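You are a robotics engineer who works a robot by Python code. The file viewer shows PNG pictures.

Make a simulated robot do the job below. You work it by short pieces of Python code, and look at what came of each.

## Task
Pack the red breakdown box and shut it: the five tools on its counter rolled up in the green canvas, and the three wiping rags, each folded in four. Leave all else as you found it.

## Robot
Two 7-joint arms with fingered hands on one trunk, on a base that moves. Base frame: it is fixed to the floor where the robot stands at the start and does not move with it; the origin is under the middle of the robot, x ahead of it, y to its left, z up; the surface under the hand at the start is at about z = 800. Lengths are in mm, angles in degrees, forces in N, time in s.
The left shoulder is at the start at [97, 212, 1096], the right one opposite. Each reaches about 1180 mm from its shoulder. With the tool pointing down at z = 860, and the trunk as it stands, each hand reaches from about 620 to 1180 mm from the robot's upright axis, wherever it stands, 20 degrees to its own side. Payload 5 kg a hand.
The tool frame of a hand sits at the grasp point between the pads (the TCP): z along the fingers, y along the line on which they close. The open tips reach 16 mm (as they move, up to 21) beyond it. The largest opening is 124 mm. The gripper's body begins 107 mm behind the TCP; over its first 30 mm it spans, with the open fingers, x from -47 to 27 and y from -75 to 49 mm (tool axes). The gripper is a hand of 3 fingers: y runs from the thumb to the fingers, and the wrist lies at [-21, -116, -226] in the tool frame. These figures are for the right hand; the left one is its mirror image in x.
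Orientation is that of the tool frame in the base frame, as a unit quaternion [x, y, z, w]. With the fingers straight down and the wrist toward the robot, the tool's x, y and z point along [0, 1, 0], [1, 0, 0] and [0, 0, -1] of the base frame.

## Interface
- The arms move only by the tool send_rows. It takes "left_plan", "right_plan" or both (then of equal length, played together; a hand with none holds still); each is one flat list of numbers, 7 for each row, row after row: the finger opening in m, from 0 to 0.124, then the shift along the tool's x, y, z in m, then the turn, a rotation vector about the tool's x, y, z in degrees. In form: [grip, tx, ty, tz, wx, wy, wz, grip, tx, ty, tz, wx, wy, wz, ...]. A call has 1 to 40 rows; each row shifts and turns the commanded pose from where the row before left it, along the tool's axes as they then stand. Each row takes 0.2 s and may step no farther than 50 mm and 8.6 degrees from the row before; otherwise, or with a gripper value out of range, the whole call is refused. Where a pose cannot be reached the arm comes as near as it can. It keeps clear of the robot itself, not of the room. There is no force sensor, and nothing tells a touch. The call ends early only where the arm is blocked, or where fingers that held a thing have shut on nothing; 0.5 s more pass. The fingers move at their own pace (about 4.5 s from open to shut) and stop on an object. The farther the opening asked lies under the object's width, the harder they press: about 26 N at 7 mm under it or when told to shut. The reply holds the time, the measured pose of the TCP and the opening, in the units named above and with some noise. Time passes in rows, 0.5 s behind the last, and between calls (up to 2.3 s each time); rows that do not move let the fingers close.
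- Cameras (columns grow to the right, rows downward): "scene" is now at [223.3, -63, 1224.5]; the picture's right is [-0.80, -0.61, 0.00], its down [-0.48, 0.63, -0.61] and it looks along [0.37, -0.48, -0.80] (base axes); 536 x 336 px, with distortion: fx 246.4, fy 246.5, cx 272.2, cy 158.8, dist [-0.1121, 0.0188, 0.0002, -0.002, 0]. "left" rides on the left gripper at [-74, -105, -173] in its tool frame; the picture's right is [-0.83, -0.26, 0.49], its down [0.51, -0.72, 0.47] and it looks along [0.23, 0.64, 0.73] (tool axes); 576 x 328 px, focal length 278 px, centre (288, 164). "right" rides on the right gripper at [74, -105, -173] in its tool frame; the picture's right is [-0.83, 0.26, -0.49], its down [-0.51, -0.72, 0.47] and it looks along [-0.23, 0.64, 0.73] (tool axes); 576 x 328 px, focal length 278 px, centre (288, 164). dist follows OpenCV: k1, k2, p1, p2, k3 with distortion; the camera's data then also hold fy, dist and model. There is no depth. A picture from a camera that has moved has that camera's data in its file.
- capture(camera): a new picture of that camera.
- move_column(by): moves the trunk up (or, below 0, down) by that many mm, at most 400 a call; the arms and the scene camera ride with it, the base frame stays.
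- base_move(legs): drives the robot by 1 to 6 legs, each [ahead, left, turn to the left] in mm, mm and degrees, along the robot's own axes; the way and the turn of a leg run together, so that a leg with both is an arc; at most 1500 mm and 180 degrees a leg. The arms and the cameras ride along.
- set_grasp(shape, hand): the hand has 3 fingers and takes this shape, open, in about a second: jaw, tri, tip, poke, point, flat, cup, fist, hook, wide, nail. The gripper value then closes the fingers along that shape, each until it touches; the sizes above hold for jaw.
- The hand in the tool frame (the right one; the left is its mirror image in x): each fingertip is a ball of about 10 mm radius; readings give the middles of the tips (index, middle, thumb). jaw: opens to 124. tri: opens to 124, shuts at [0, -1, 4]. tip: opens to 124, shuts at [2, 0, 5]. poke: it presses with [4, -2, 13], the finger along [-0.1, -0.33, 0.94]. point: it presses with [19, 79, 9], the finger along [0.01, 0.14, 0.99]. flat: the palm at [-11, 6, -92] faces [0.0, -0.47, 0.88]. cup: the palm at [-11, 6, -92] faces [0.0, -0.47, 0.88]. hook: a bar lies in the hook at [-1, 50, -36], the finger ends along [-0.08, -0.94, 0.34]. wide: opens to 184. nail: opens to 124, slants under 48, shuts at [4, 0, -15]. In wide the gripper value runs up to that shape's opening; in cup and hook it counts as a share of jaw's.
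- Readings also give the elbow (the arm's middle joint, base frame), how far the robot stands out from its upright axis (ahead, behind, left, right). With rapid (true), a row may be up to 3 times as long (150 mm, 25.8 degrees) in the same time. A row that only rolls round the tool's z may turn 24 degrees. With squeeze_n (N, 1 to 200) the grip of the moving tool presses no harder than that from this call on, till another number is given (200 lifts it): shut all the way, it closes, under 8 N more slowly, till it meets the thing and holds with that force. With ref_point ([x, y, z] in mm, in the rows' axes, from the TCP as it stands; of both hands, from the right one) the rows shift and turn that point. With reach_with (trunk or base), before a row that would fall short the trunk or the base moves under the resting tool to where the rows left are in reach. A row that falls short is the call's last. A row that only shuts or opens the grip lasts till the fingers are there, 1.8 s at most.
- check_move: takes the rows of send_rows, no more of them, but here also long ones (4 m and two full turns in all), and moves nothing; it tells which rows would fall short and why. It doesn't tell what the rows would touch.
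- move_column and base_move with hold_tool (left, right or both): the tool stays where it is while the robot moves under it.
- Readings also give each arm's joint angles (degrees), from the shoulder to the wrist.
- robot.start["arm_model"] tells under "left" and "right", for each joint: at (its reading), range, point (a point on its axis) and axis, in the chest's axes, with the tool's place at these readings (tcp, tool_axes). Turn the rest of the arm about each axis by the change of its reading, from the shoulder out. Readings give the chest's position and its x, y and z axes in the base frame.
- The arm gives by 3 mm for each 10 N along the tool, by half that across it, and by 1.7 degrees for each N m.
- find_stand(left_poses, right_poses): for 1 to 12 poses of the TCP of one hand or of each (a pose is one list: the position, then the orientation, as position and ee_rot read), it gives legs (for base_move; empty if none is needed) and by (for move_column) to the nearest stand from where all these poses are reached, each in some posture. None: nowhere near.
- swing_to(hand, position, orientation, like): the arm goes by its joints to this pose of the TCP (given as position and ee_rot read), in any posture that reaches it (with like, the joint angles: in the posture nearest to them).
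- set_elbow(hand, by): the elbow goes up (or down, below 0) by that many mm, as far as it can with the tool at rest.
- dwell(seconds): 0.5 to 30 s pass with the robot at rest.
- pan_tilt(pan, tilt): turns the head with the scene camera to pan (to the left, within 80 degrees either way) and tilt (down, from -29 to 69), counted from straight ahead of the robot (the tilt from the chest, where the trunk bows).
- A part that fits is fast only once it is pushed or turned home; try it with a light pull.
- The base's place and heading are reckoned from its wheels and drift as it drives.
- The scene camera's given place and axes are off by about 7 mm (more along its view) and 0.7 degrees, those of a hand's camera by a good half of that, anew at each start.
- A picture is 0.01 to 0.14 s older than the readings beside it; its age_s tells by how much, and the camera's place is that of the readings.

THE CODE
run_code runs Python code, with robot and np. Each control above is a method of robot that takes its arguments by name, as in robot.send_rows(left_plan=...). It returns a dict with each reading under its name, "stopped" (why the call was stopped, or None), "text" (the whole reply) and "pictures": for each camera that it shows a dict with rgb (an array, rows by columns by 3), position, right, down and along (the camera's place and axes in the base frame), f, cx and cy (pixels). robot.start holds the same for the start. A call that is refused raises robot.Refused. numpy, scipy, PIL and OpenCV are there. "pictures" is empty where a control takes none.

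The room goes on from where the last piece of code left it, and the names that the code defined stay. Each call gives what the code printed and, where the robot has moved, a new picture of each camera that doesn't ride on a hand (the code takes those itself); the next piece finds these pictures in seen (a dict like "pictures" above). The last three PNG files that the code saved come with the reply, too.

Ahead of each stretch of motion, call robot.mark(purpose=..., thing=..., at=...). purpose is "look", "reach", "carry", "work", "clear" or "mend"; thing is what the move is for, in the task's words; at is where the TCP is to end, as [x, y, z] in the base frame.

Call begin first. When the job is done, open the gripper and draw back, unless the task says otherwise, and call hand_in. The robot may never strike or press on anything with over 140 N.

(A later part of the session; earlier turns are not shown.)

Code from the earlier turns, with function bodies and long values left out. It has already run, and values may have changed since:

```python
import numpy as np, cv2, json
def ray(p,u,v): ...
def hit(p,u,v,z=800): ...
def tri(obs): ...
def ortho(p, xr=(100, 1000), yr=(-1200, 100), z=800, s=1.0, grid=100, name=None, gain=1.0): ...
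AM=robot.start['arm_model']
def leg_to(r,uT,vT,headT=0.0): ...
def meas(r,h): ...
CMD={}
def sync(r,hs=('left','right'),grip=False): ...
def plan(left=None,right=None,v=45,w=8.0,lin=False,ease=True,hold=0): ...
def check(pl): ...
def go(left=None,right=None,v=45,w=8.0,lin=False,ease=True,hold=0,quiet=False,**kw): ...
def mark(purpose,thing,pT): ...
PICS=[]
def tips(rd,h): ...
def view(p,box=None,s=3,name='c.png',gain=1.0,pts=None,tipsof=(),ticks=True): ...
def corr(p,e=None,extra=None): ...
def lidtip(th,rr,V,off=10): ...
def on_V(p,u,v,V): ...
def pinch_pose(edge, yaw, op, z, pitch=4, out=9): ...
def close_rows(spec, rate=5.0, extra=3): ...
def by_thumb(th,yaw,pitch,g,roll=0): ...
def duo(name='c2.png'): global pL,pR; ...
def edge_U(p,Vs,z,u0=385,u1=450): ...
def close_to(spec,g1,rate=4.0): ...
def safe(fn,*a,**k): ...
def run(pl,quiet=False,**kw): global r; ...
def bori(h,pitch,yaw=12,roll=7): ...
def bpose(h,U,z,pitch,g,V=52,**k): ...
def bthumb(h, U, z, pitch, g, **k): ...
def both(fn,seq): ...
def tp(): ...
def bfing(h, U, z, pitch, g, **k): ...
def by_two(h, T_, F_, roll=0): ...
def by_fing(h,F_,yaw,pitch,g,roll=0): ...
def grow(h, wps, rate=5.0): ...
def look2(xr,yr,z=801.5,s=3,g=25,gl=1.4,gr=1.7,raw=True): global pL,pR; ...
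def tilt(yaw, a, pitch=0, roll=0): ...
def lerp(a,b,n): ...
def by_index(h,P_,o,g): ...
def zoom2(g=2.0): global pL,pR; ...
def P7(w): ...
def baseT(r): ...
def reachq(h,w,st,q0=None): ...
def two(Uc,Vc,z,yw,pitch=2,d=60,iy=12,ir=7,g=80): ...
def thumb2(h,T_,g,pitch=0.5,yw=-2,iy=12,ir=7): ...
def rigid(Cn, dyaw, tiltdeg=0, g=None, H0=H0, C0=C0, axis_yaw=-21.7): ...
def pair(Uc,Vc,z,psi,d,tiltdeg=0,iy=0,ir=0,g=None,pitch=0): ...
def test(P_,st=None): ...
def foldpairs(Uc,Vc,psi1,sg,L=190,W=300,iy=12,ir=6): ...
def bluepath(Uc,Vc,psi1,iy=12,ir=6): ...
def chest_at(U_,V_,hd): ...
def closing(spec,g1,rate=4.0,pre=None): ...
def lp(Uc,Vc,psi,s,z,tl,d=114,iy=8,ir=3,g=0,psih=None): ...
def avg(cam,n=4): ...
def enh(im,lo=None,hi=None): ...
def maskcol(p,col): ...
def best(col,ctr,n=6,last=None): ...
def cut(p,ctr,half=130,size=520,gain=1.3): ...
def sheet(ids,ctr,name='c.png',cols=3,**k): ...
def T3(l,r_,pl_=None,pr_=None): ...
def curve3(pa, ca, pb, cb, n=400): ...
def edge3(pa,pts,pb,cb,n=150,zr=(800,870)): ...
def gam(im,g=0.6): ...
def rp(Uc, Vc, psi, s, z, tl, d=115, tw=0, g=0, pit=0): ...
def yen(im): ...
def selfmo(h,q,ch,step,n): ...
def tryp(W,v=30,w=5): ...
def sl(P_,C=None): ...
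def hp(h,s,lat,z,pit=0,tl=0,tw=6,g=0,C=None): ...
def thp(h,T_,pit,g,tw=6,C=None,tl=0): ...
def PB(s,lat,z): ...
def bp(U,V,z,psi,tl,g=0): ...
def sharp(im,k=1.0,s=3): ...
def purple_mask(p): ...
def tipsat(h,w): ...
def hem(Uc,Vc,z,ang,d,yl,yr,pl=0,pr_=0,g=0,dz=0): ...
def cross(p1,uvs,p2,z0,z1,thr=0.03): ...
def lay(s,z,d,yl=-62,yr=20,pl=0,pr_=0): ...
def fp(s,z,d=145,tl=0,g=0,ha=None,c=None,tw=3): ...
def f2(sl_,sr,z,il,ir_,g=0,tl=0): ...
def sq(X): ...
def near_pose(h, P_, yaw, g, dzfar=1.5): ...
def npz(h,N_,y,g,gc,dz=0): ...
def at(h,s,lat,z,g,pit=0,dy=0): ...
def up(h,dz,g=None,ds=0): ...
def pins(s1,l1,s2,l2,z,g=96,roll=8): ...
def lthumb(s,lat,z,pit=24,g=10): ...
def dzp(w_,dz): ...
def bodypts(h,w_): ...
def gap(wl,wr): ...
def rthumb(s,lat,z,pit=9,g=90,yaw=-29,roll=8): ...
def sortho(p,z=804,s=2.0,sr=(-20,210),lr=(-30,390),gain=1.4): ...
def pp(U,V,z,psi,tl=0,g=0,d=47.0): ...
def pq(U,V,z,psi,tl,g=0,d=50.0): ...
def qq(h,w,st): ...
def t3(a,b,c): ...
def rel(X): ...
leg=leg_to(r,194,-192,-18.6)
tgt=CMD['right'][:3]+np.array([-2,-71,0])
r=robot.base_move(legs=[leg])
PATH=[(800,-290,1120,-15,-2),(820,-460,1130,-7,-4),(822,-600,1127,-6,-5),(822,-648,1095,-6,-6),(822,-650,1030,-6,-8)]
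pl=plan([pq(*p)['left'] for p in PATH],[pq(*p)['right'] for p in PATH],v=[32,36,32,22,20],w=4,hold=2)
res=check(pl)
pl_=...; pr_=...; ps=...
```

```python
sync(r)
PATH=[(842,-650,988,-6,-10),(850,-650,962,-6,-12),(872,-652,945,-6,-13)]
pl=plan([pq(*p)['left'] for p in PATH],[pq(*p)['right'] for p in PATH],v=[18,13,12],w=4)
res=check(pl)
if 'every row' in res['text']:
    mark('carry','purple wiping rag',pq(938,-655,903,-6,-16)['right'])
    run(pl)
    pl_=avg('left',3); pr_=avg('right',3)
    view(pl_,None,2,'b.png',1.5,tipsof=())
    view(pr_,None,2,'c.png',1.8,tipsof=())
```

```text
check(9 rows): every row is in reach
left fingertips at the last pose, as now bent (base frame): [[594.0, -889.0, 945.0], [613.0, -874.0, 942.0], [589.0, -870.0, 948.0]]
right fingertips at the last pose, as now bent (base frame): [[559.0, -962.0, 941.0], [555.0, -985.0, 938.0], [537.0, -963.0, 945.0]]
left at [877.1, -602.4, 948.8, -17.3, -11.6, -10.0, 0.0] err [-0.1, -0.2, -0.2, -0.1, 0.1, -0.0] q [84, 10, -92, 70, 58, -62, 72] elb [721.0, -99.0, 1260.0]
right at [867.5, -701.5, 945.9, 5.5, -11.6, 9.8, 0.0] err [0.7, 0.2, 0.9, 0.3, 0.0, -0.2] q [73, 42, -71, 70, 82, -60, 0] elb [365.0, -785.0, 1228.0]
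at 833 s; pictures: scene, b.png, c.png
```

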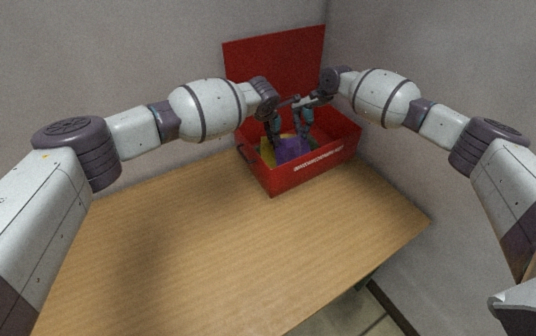

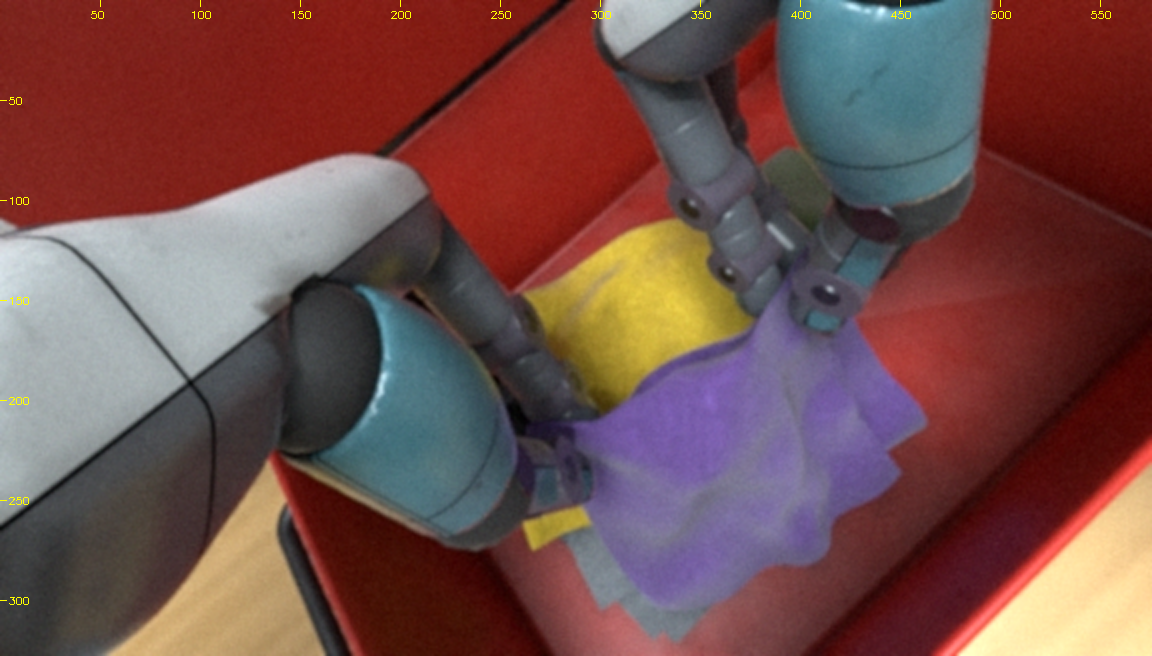

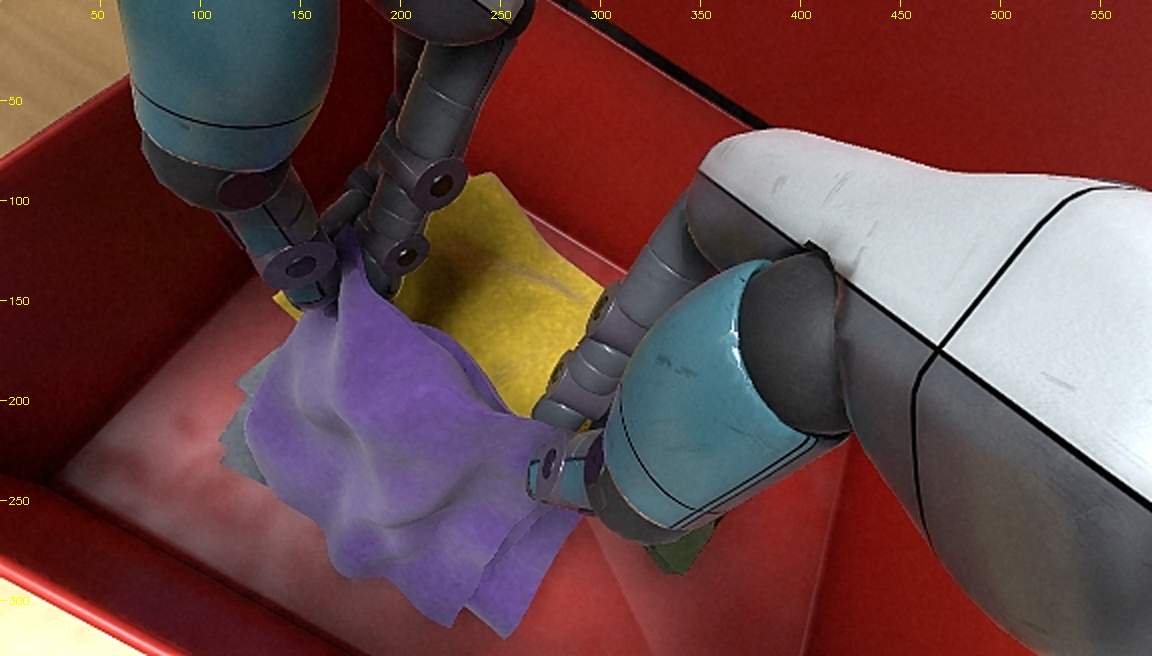

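```python
PATH=[(898,-654,927,-6,-15),(922,-656,911,-6,-16),(938,-657,901,-6,-16)]
pl=plan([pq(*p)['left'] for p in PATH],[pq(*p)['right'] for p in PATH],v=[13,12,10],w=4)
res=check(pl)
if 'every row' in res['text']:
    run(pl)
    ps=avg('scene',4); pl_=avg('left',3); pr_=avg('right',3)
    view(ps,(210,80,370,200),6,'a.png',1.5)
    view(pl_,None,2,'b.png',1.5,tipsof=())
    view(pr_,None,2,'c.png',1.8,tipsof=())
```

```text
check(8 rows): every row is in reach
left fingertips at the last pose, as now bent (base frame): [[654.0, -918.0, 901.0], [672.0, -903.0, 897.0], [648.0, -899.0, 904.0]]
right fingertips at the last pose, as now bent (base frame): [[618.0, -991.0, 897.0], [615.0, -1014.0, 893.0], [597.0, -992.0, 902.0]]
left at [942.3, -608.3, 904.9, -16.7, -14.6, -10.8, 0.0] err [-0.9, -1.0, -0.1, -0.0, 0.1, -0.2] q [81, 3, -89, 49, 65, -57, 56] elb [699.0, -148.0, 1235.0]
right at [933.5, -706.2, 902.0, 4.7, -14.5, 10.5, 0.0] err [0.7, 0.5, 1.0, 0.1, 0.2, -0.0] q [75, 29, -70, 46, 84, -62, -11] elb [451.0, -713.0, 1215.0]
at 836 s; pictures: scene, a.png, b.png, c.png
```

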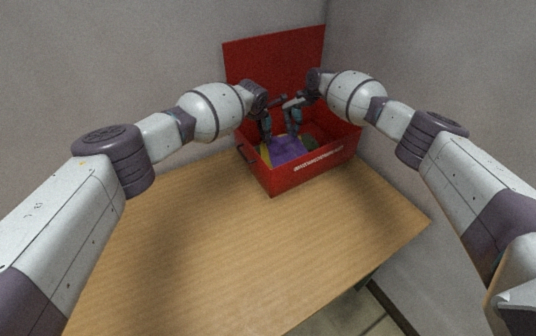

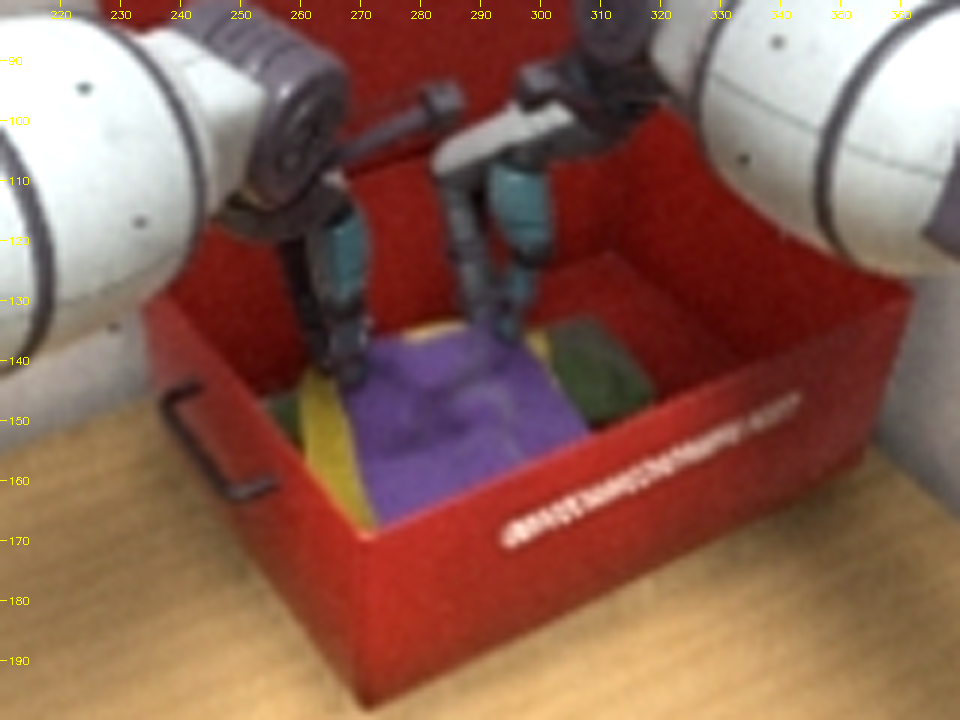

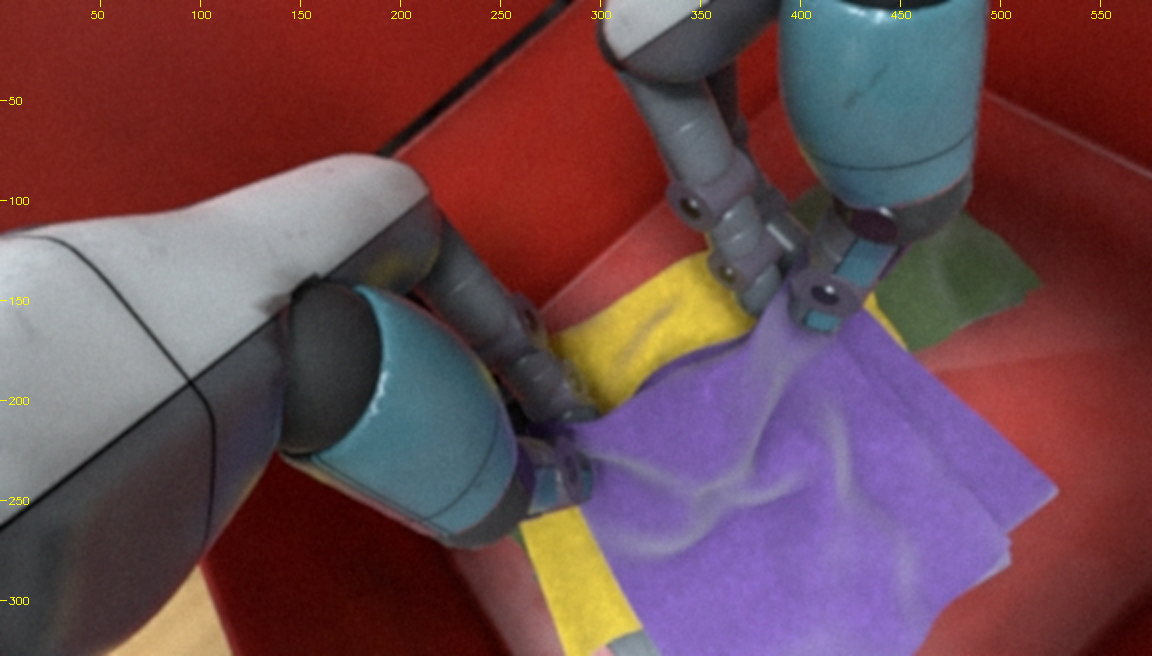

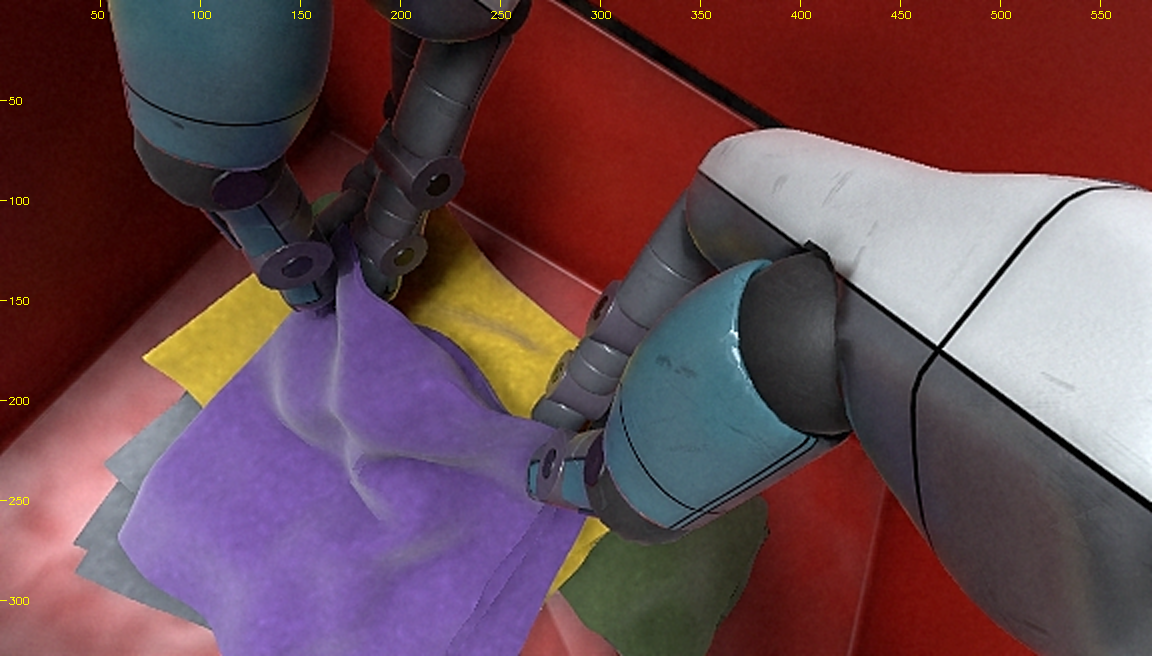

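```python
PATH=[(945,-658,894,-6,-15,5),(951,-659,893,-6,-13,18),(955,-659,895,-6,-10,30),(957,-659,901,-6,-8,42),(950,-659,945,-6,-3,44)]
for p in PATH:
    P_=pq(*p)
    print(p,[round(float((bodypts(h,P_[h])[0][:,0]+bodypts(h,P_[h])[1]).max())) for h in P_],gap(P_['left'],P_['right']))
D={h:[] for h in ('left','right')}
prev={h:CMD[h].copy() for h in D}
for p,n in zip(PATH,[2,3,3,3,3]):
    for h in D:
        t=np.array(pq(*p)[h],float)
        for k in range(1,n+1): D[h].append(prev[h]+(t-prev[h])*k/n)
        prev[h]=t
pl={h:np.array(D[h]) for h in D}
res=check(pl)
```

```text
(945, -658, 894, -6, -15, 5) [1035, 1019] (4, 15, 15)
(951, -659, 893, -6, -13, 18) [1038, 1022] (4, 15, 15)
(955, -659, 895, -6, -10, 30) [1037, 1021] (4, 15, 15)
(957, -659, 901, -6, -8, 42) [1037, 1024] (4, 15, 15)
(950, -659, 945, -6, -3, 44) [1026, 1013] (4, 15, 15)
check(14 rows): every row is in reach
left fingertips at the last pose, as now bent (base frame): [[665.0, -924.0, 945.0], [684.0, -909.0, 944.0], [659.0, -905.0, 945.0]]
right fingertips at the last pose, as now bent (base frame): [[630.0, -998.0, 942.0], [627.0, -1021.0, 939.0], [608.0, -998.0, 942.0]]
at 836 s; pictures: scene
```

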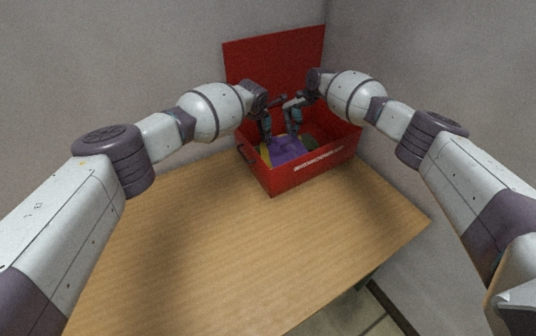

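```python
PATH=[(945,-658,894,-6,-14,5),(951,-659,893,-6,-11.5,18),(955,-659,895,-6,-8.5,30),(956,-659,901,-6,-6,42),(948,-659,948,-6,-2,44)]
D={h:[] for h in ('left','right')}
prev={h:CMD[h].copy() for h in D}
for p,n in zip(PATH,[2,3,3,3,3]):
    for h in D:
        t=np.array(pq(*p)[h],float)
        for k in range(1,n+1): D[h].append(prev[h]+(t-prev[h])*k/n)
        prev[h]=t
pl={h:np.array(D[h]) for h in D}
mark('clear','purple wiping rag',pl['right'][-1])
run(pl)
ps=avg('scene',4); pl_=avg('left',3); pr_=avg('right',3)
view(ps,(210,80,370,200),6,'a.png',1.5)
view(pl_,None,2,'b.png',1.5,tipsof=())
view(pr_,None,2,'c.png',1.8,tipsof=())
```

```text
left at [952.8, -608.9, 951.9, -18.9, -0.9, -8.0, 43.9] err [-0.5, 0.4, -0.1, -0.1, -0.2, -0.4] q [86, 8, -95, 63, 50, -55, 72] elb [720.0, -113.0, 1265.0]
right at [943.0, -708.5, 948.7, 7.1, -0.9, 7.2, 41.2] err [0.2, 0.3, 0.7, 0.2, -0.1, -0.4] q [73, 38, -68, 62, 81, -50, -6] elb [397.0, -761.0, 1216.0]
at 839 s; pictures: scene, a.png, b.png, c.png
```

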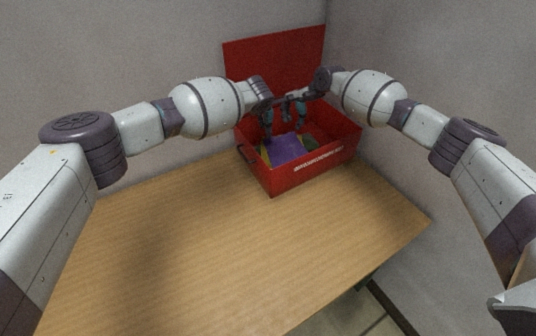

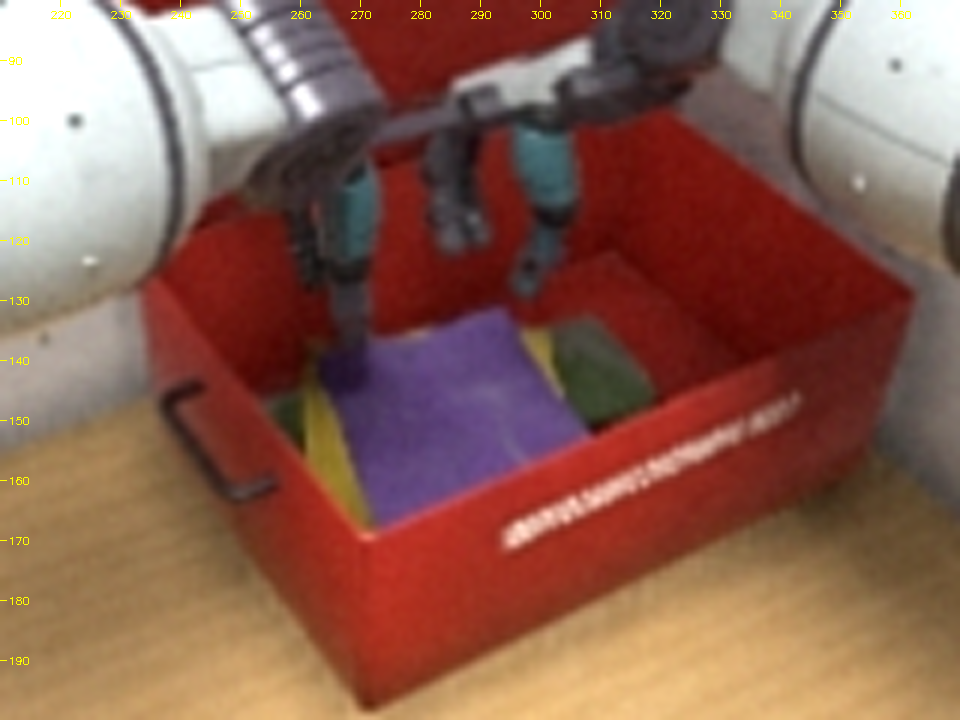

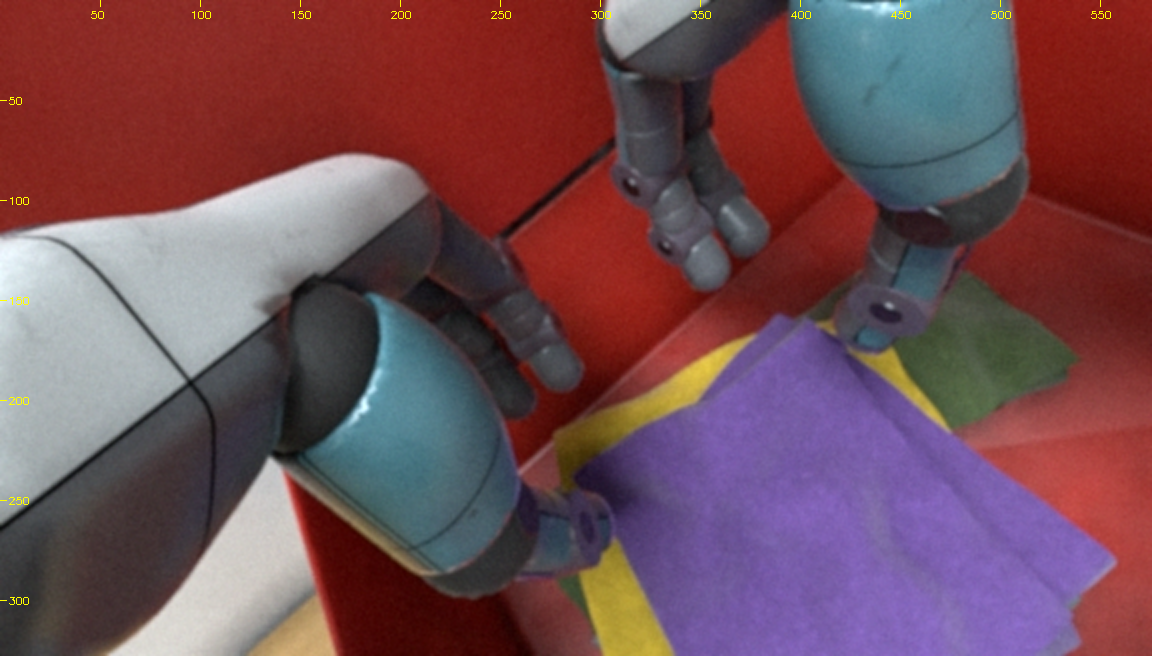

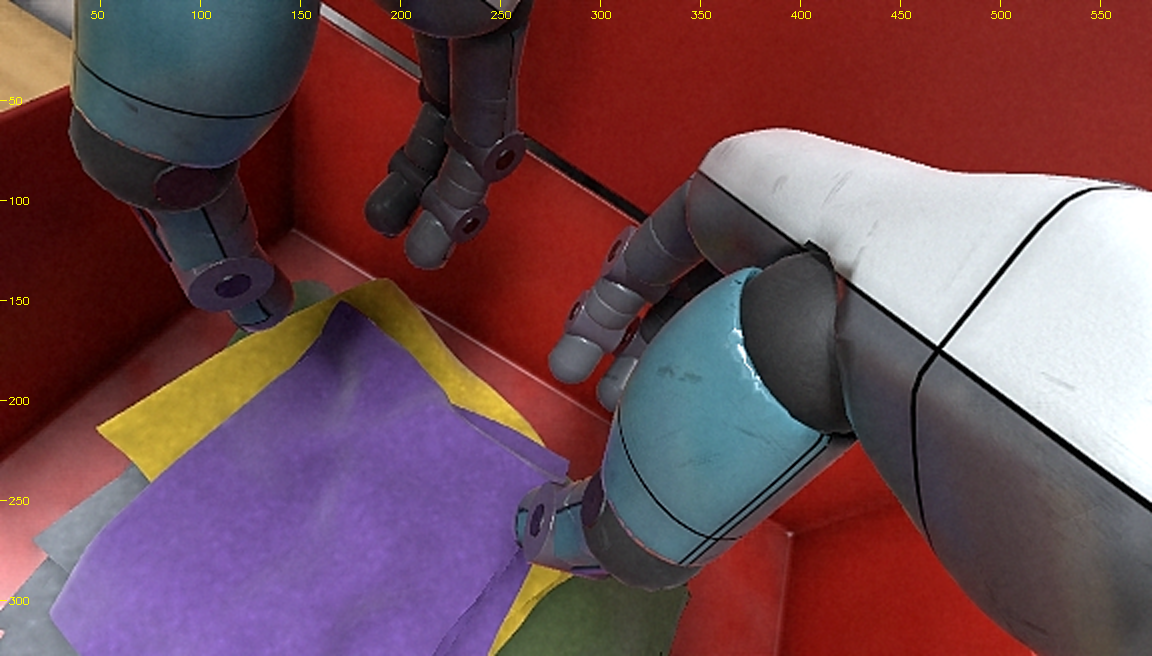

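```python
WL=[[935,-598,1020,-17,6,-5,40],[915,-560,1130,-13,22,-1,34]]
WR=[[915,-712,1010,6,1,5,42],[815,-715,1090,2,4,1,36]]
pl=plan(WL,WR,v=[30,40],w=6)
print([gap(a,b)[0] for a,b in zip(pl['left'],pl['right'])])
res=check(pl)
if 'every row' in res['text']:
    mark('reach','lid of the red breakdown box',WL[-1])
    run(pl)
    ps=avg('scene',4); pl_=avg('left',3); pr_=avg('right',3)
    view(ps,(190,10,390,210),4,'a.png',1.5)
    view(pl_,None,2,'b.png',1.5,tipsof=())
    view(pr_,None,2,'c.png',1.8,tipsof=())
```

```text
[3, 2, 2, 3, 8, 19, 27]
check(7 rows): every row is in reach
left fingertips at the last pose, as now bent (base frame): [[670.0, -879.0, 1137.0], [684.0, -858.0, 1137.0], [626.0, -837.0, 1115.0]]
right fingertips at the last pose, as now bent (base frame): [[533.0, -964.0, 1088.0], [524.0, -987.0, 1088.0], [469.0, -951.0, 1085.0]]
left at [915.0, -559.7, 1130.0, -12.9, 21.9, -1.0, 34.0] err [-0.0, 0.3, 0.0, 0.1, -0.1, -0.0] q [97, 15, -98, 92, 29, -79, 94] elb [744.0, -55.0, 1359.0]
right at [815.1, -714.7, 1090.6, 2.4, 3.9, 1.0, 35.6] err [0.1, 0.3, 0.6, 0.4, -0.1, -0.0] q [76, 59, -68, 98, 68, -54, 19] elb [254.0, -848.0, 1283.0]
at 842 s; pictures: scene, a.png, b.png, c.png
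```

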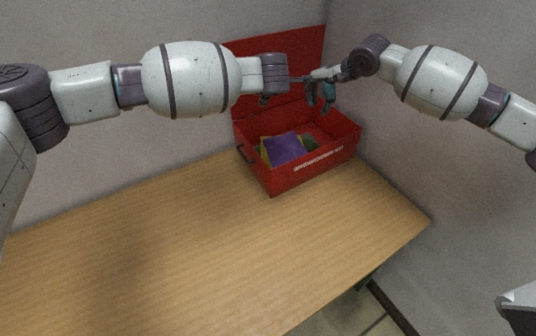

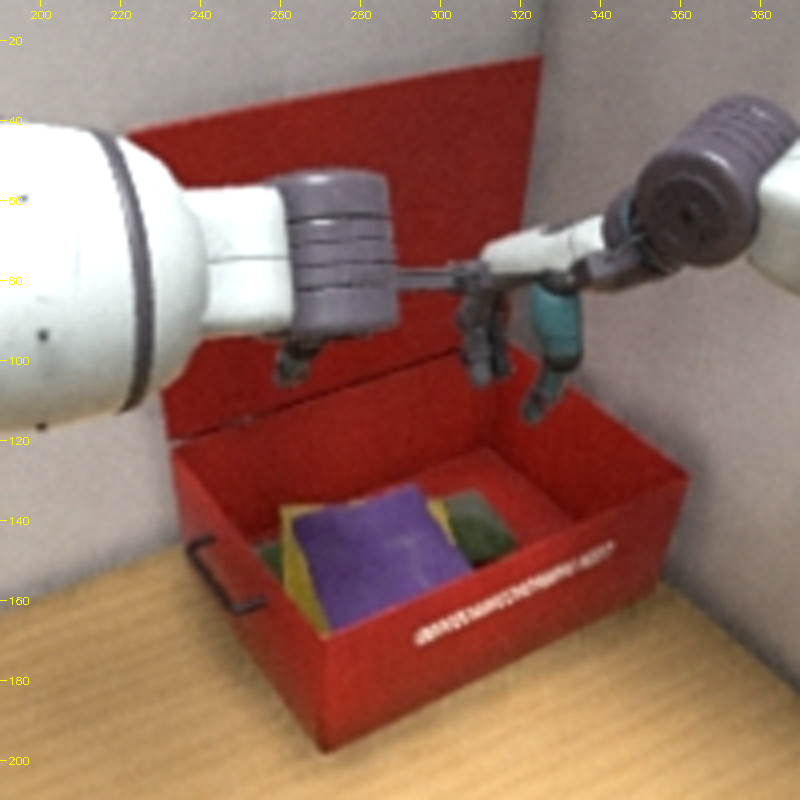

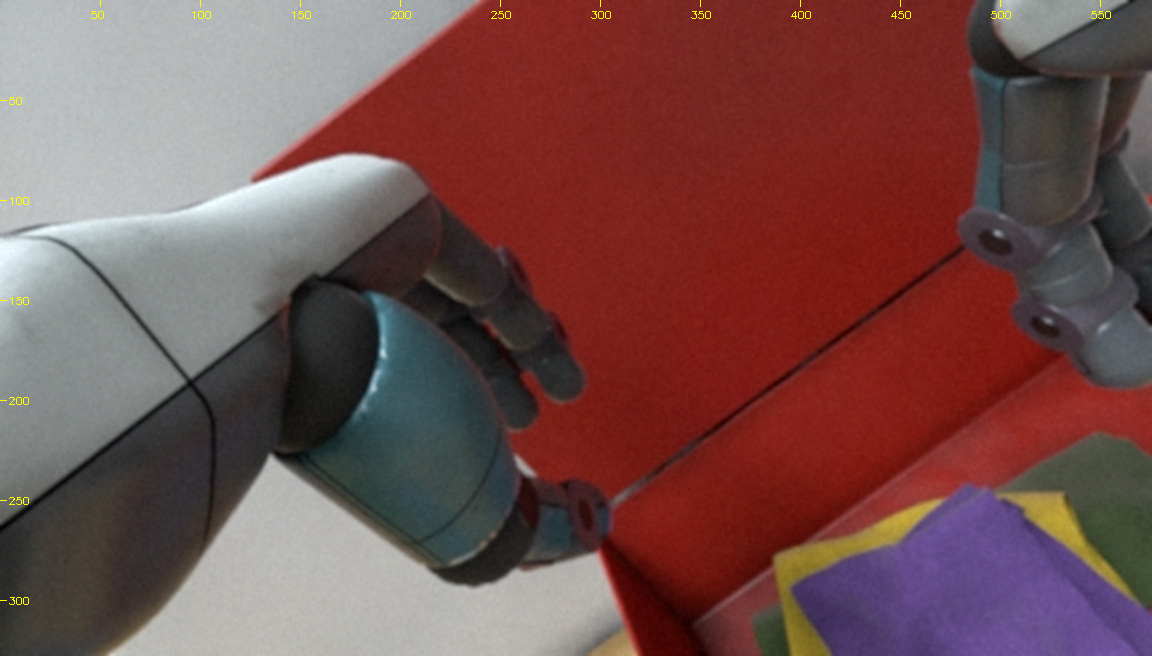

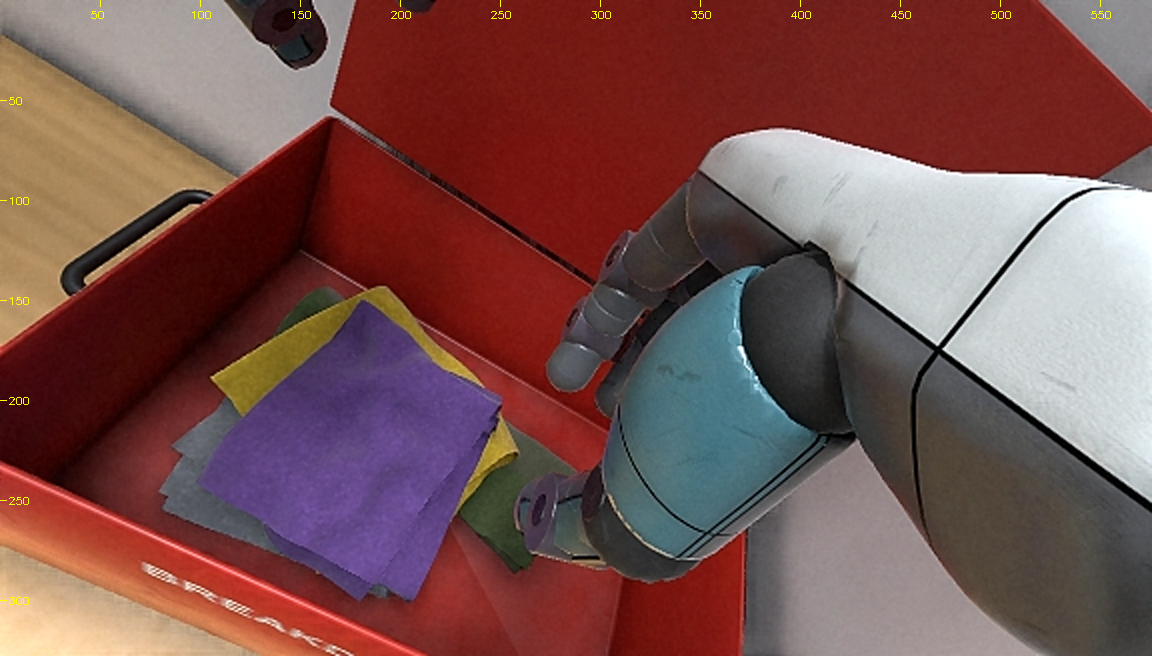

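```python
view(pr_,(70,130,290,315),5,'c.png',2.0)
ortho(pr_,(750,1050),(-860,-500),z=850,s=2.6,grid=50,name='b.png',gain=2.0)
print('lid top-left',tri([(ps,221.5,43),(pl_,125.5,89.5)]))
print('lid top-right on V=-916',on_V(ps,325.5,24,-916))
print('lid bottom-left',tri([(ps,231.7,120),(pr_,165,52)]))
print('purple far-left',tri([(ps,263,139),(pl_,395.5,293),(pr_,181,150)]))
print('purple far-right',tri([(ps,293.5,131.5),(pl_,483,242.5),(pr_,250,199)]))
print('yellow far-left',tri([(ps,260.5,136.3),(pl_,387,277),(pr_,191,143)]))
print('yellow far-right',tri([(ps,301,135.5),(pl_,531,246),(pr_,259,227)]))
```

```text
lid top-left (array([1051.81893787, -504.57697079, 1265.20441506]), [1.0, 1.0])
lid top-right on V=-916 [1044.90850462 -916.         1264.32112971]
lid bottom-left (array([1042.84402855, -500.23671443,  973.30212072]), [1.7, 1.7])
purple far-left (array([ 967.94759711, -595.11382468,  892.04717914]), [2.0, 5.6, 4.5])
purple far-right (array([ 950.27502302, -723.37044576,  894.1627185 ]), [5.3, 5.1, 3.7])
yellow far-left (array([ 997.38586319, -599.01311709,  883.7277772 ]), [1.6, 6.2, 5.3])
yellow far-right (array([ 934.46863326, -761.50549534,  865.08176052]), [2.7, 6.2, 3.8])
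at 842 s; pictures: c.png, b.png
```

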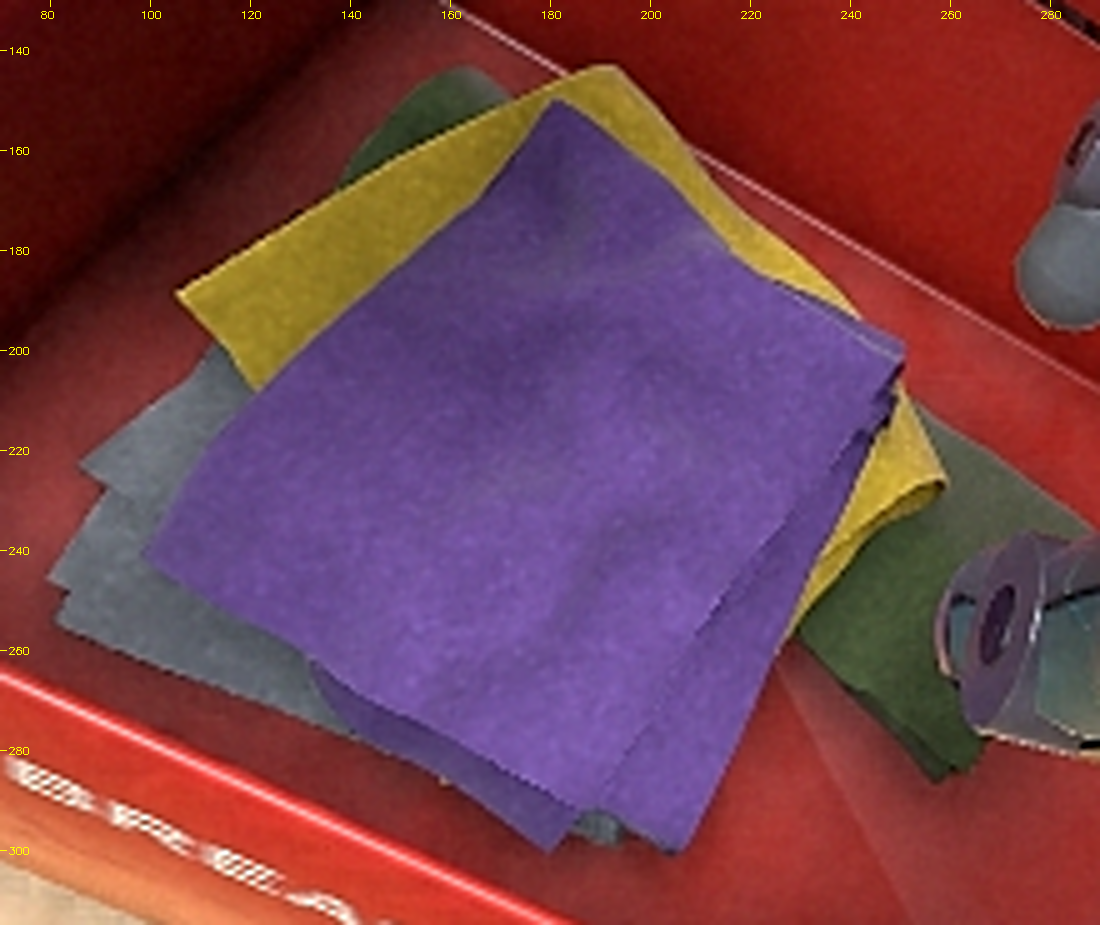

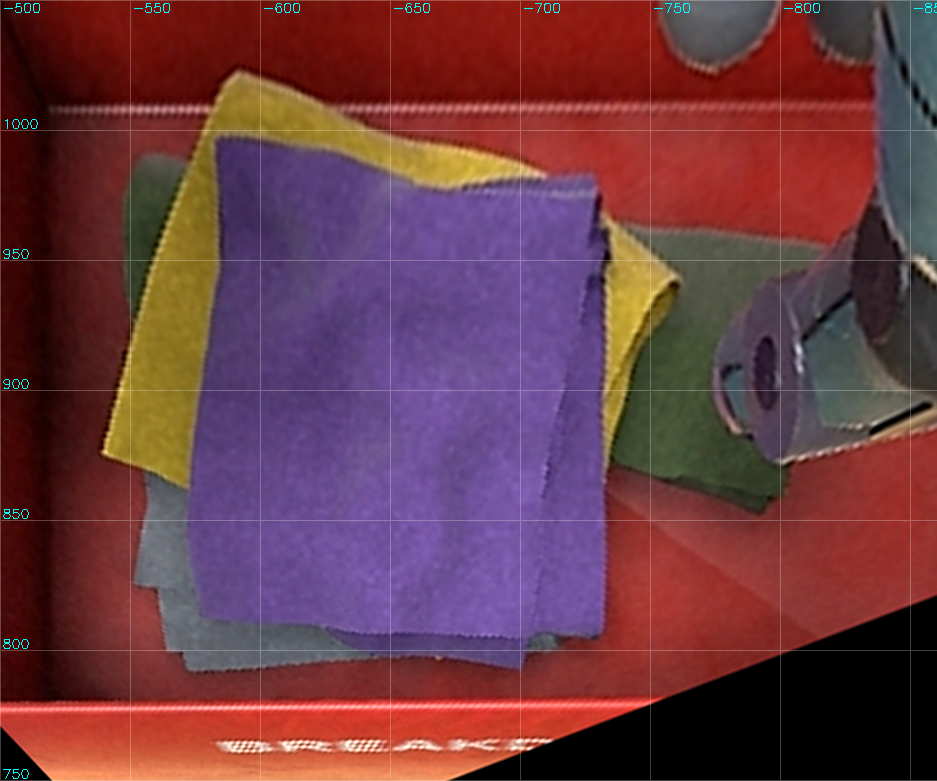

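```python
print('wall foot',hit(pr_,2,18,800).round(0),hit(pr_,116,88.5,800).round(0),hit(ps,192,156,800).round(0),hit(ps,233,146.5,800).round(0))
print(AM['left']['range'])
st=baseT(r)
for yaw in (0,-10,-20,-30):
    for pit in (30,40,50):
        print(yaw,pit,[qq('left',[*lidtip(th,277,-535,3),yaw,pit,0,30],st)[0][3:] for th in (90,70,55)])
```

```text
wall foot [1082. -198.  800.] [1080. -411.  800.] [1125. -326.  800.] [1089. -504.  800.]
[[-66.0, 170.0], [-23.0, 147.0], [-147.0, 147.0], [2.0, 144.0], [-164.0, 164.0], [-115.0, 115.0], [-172.0, 172.0]]
0 30 [[76, 28, -81, 91], [90, 28, -92, 97], [97, 26, -99, 102]]
0 40 [[79, 18, -84, 97], [92, 18, -95, 102], [99, 16, -103, 106]]
0 50 [[81, 7, -86, 102], [93, 8, -98, 105], [99, 7, -106, 108]]
-10 30 [[80, 28, -72, 87], [94, 26, -83, 93], [102, 24, -90, 99]]
-10 40 [[84, 16, -74, 95], [97, 15, -85, 99], [103, 13, -93, 103]]
-10 50 [[86, 4, -76, 102], [98, 4, -89, 104], [104, 2, -97, 107]]
-20 30 [[83, 29, -62, 82], [97, 26, -72, 89], [104, 23, -79, 94]]
-20 40 [[87, 14, -63, 92], [100, 13, -74, 97], [107, 10, -82, 101]]
-20 50 [[89, 0, -65, 101], [101, 0, -77, 103], [108, -2, -86, 106]]
-30 30 [[84, 32, -50, 75], [98, 26, -61, 84], [106, 22, -68, 89]]
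-30 40 [[88, 14, -50, 88], [101, 11, -62, 93], [109, 7, -70, 97]]
-30 50 [[90, -3, -52, 99], [103, -4, -65, 102], [109, -7, -73, 104]]
at 842 s; pictures: none, as the robot has not moved
```

```python
WL=[[950,-545,1235,-8,33,0,32],[1003,-538,1280,-6,39,0,30],[1034,-537,1281,-5,40,0,30]]
WR=[[812,-712,1180,1,8,0,35],[830,-706,1255,0,11,0,34],[850,-703,1280,0,13,0,34]]
pl=plan(WL,WR,v=[42,36,20],w=6)
print([gap(a,b)[0] for a,b in zip(pl['left'],pl['right'])])
print([[round(float(x)) for x in tipsat('left',a)[0][[0,2]]] for a in pl['left']])
print(qq('right',WR[-1],st))
res=check(pl)
if 'every row' in res['text']:
    mark('reach','lid of the red breakdown box',[1042,-537,1243])
    run(pl)
    ps=avg('scene',4); pl_=avg('left',3); pr_=avg('right',3)
    view(ps,(190,0,390,200),4,'a.png',1.5)
    view(pl_,None,2,'b.png',1.3,tipsof=('left',),pts=np.array([[1050,v,1264.5] for v in (-504,-537,-600,-700)]))
    view(pr_,None,2,'c.png',1.5,tipsof=('left',),pts=np.array([[1050,v,1264.5] for v in (-504,-537,-600,-700)]))
```

```text
[28, 32, 41, 56, 71, 74, 74, 75]
[[942, 1157], [951, 1195], [966, 1232], [983, 1261], [1004, 1283], [1028, 1292], [1045, 1293], [1055, 1293]]
([87, 57, -63, 99, 68, -62, 23], 0, 0, [284.0, -846.0, 1335.0])
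check(8 rows): every row is in reach
left fingertips at the last pose, as now bent (base frame): [[786.0, -894.0, 1293.0], [797.0, -872.0, 1293.0], [752.0, -868.0, 1259.0]]
right fingertips at the last pose, as now bent (base frame): [[567.0, -964.0, 1282.0], [558.0, -988.0, 1282.0], [512.0, -953.0, 1270.0]]
left at [1035.1, -536.7, 1280.4, -4.8, 39.7, -0.1, 30.4] err [1.1, 0.3, -0.6, 0.2, -0.3, -0.1] q [104, 15, -98, 83, 20, -80, 94] elb [741.0, -59.0, 1422.0]
right at [850.1, -700.9, 1281.3, 0.0, 12.9, -0.2, 33.7] err [0.1, 2.1, 1.3, 0.0, -0.1, -0.2] q [87, 56, -63, 99, 68, -62, 23] elb [284.0, -845.0, 1335.0]
at 844 s; pictures: scene, a.png, b.png, c.png
```

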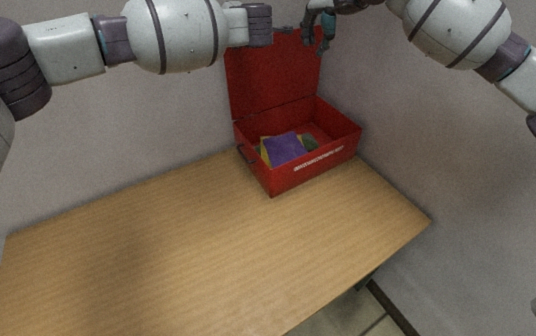

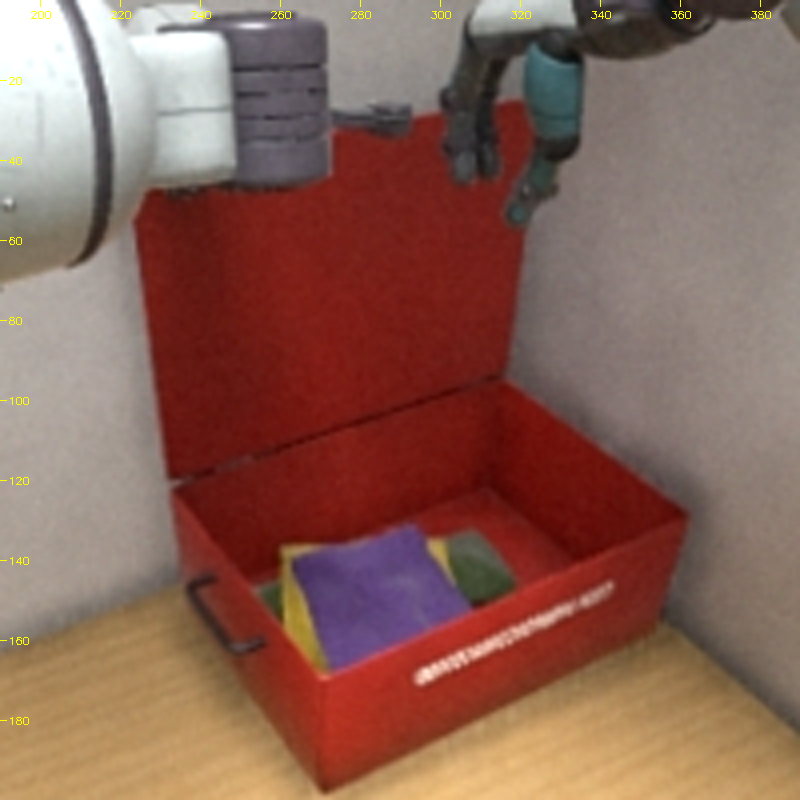

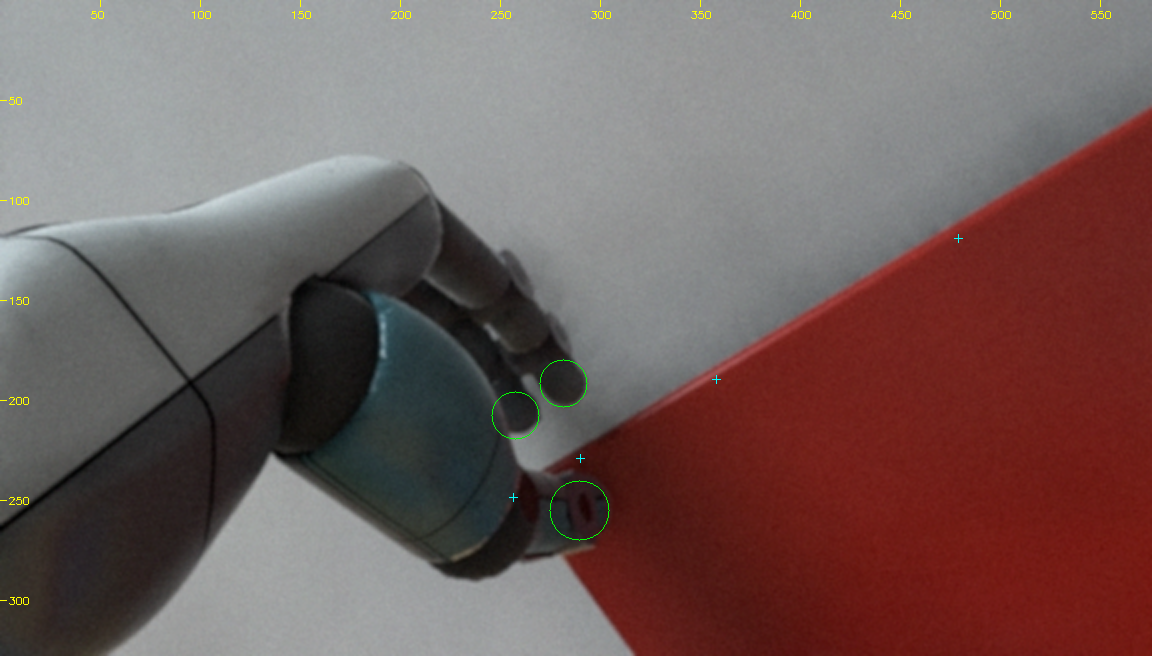

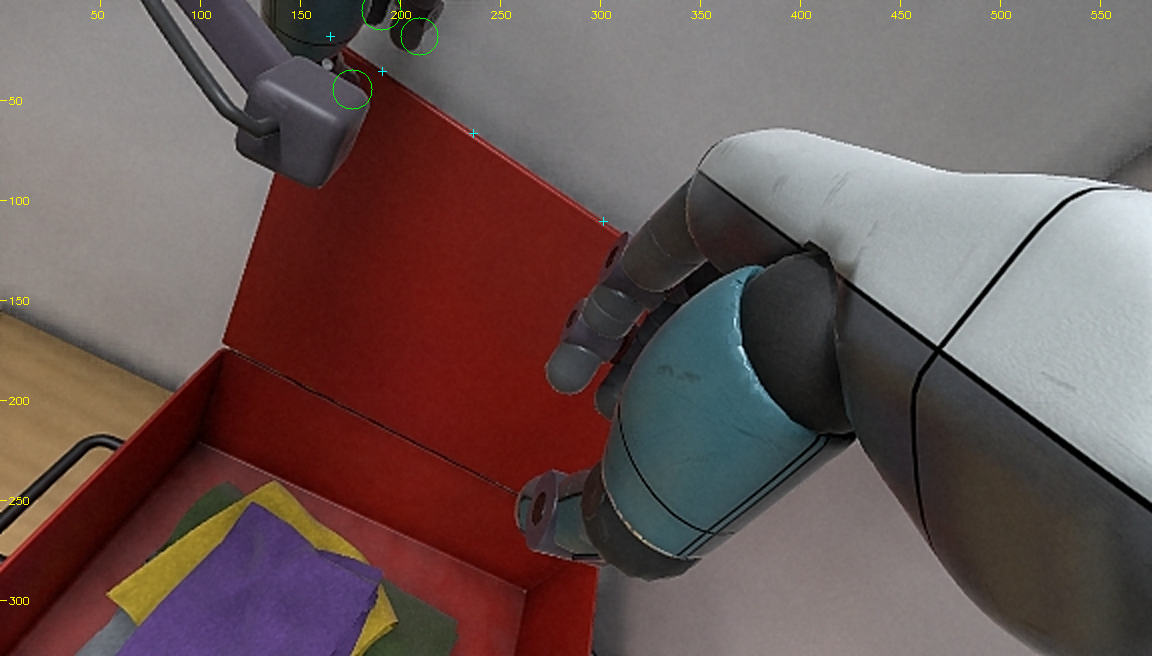

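```python
idx=[i for i in range(len(PICS)-22,len(PICS)) if PICS[i]['cam']=='left']; print(idx,len(PICS))
p1=corr(PICS[idx[0]]); p2=pl_
print(p1['position'].round(0),p2['position'].round(0))
def edgepts(p,us,v0f,rad=8):
    im=np.asarray(p['rgb']).astype(float); red=im[...,0]-(im[...,1]+im[...,2])/2; out=[]
    for u in us:
        v0=int(v0f(u)); seg=red[max(0,v0-rad):v0+rad,u]; base=max(0,v0-rad)
        lo,hi=seg[:2].mean(),seg[-3:].mean(); th=(lo+hi)/2; k=np.argmax(seg>th)
        out.append((u+0.5,base+k-1+(th-seg[k-1])/(seg[k]-seg[k-1])+0.5))
    return np.array(out)
E1=edgepts(p1,range(135,220,8),lambda u:89.5-(u-125.5)*89.5/117.5)
E2=edgepts(p2,range(320,560,15),lambda u:208-(u-320)*(208-53)/256)
def planeof(p,E):
    Rr=np.array([ray(p,u,v) for u,v in E]); n=np.linalg.svd(Rr)[2][-1]; return n,n@p['position']
n1,d1=planeof(p1,E1); n2,d2=planeof(p2,E2)
for V in (-520,-540,-600,-700):
    print(V,np.linalg.solve(np.array([[n1[0],n1[2]],[n2[0],n2[2]]]),[d1-n1[1]*V,d2-n2[1]*V]).round(1))
print(tipsat('left',meas(r,'left')).round(1)); print(np.array(tips(r,'left')).round(1))
```

```text
[967, 968, 969, 977, 978, 979] 983
[ 743. -597. 1250.] [ 841. -597. 1345.]
-520 [1053.8 1267.4]
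-540 [1054.1 1267.4]
-600 [1055.2 1267.4]
-700 [1057.1 1267.5]
[[1056.5 -547.1 1292.6]
 [1058.5 -522.6 1292.6]
 [1018.5 -535.3 1261.7]]
[[1056.2 -547.5 1293.2]
 [1058.2 -522.3 1292.2]
 [1017.6 -535.5 1260.6]]
at 844 s; pictures: none, as the robot has not moved
```

```python
go([[1043,-537,1272,-5,40,0,30],[1043.5,-537,1245,-5,40,0,30]],None,v=[12,12],hold=1)
pl_=avg('left',3); pr_=avg('right',3)
view(pl_,(150,80,450,328),4,'b.png',1.4,tipsof=('left',))
view(pr_,(100,0,350,160),4,'c.png',1.6)
```

```text
left at [1044.0, -536.7, 1244.3, -4.8, 39.6, -0.2, 30.4] err [0.5, 0.3, -0.7, 0.2, -0.4, -0.2] q [102, 14, -100, 82, 18, -79, 96] elb [742.0, -63.0, 1403.0]
at 846 s; pictures: scene, b.png, c.png
```

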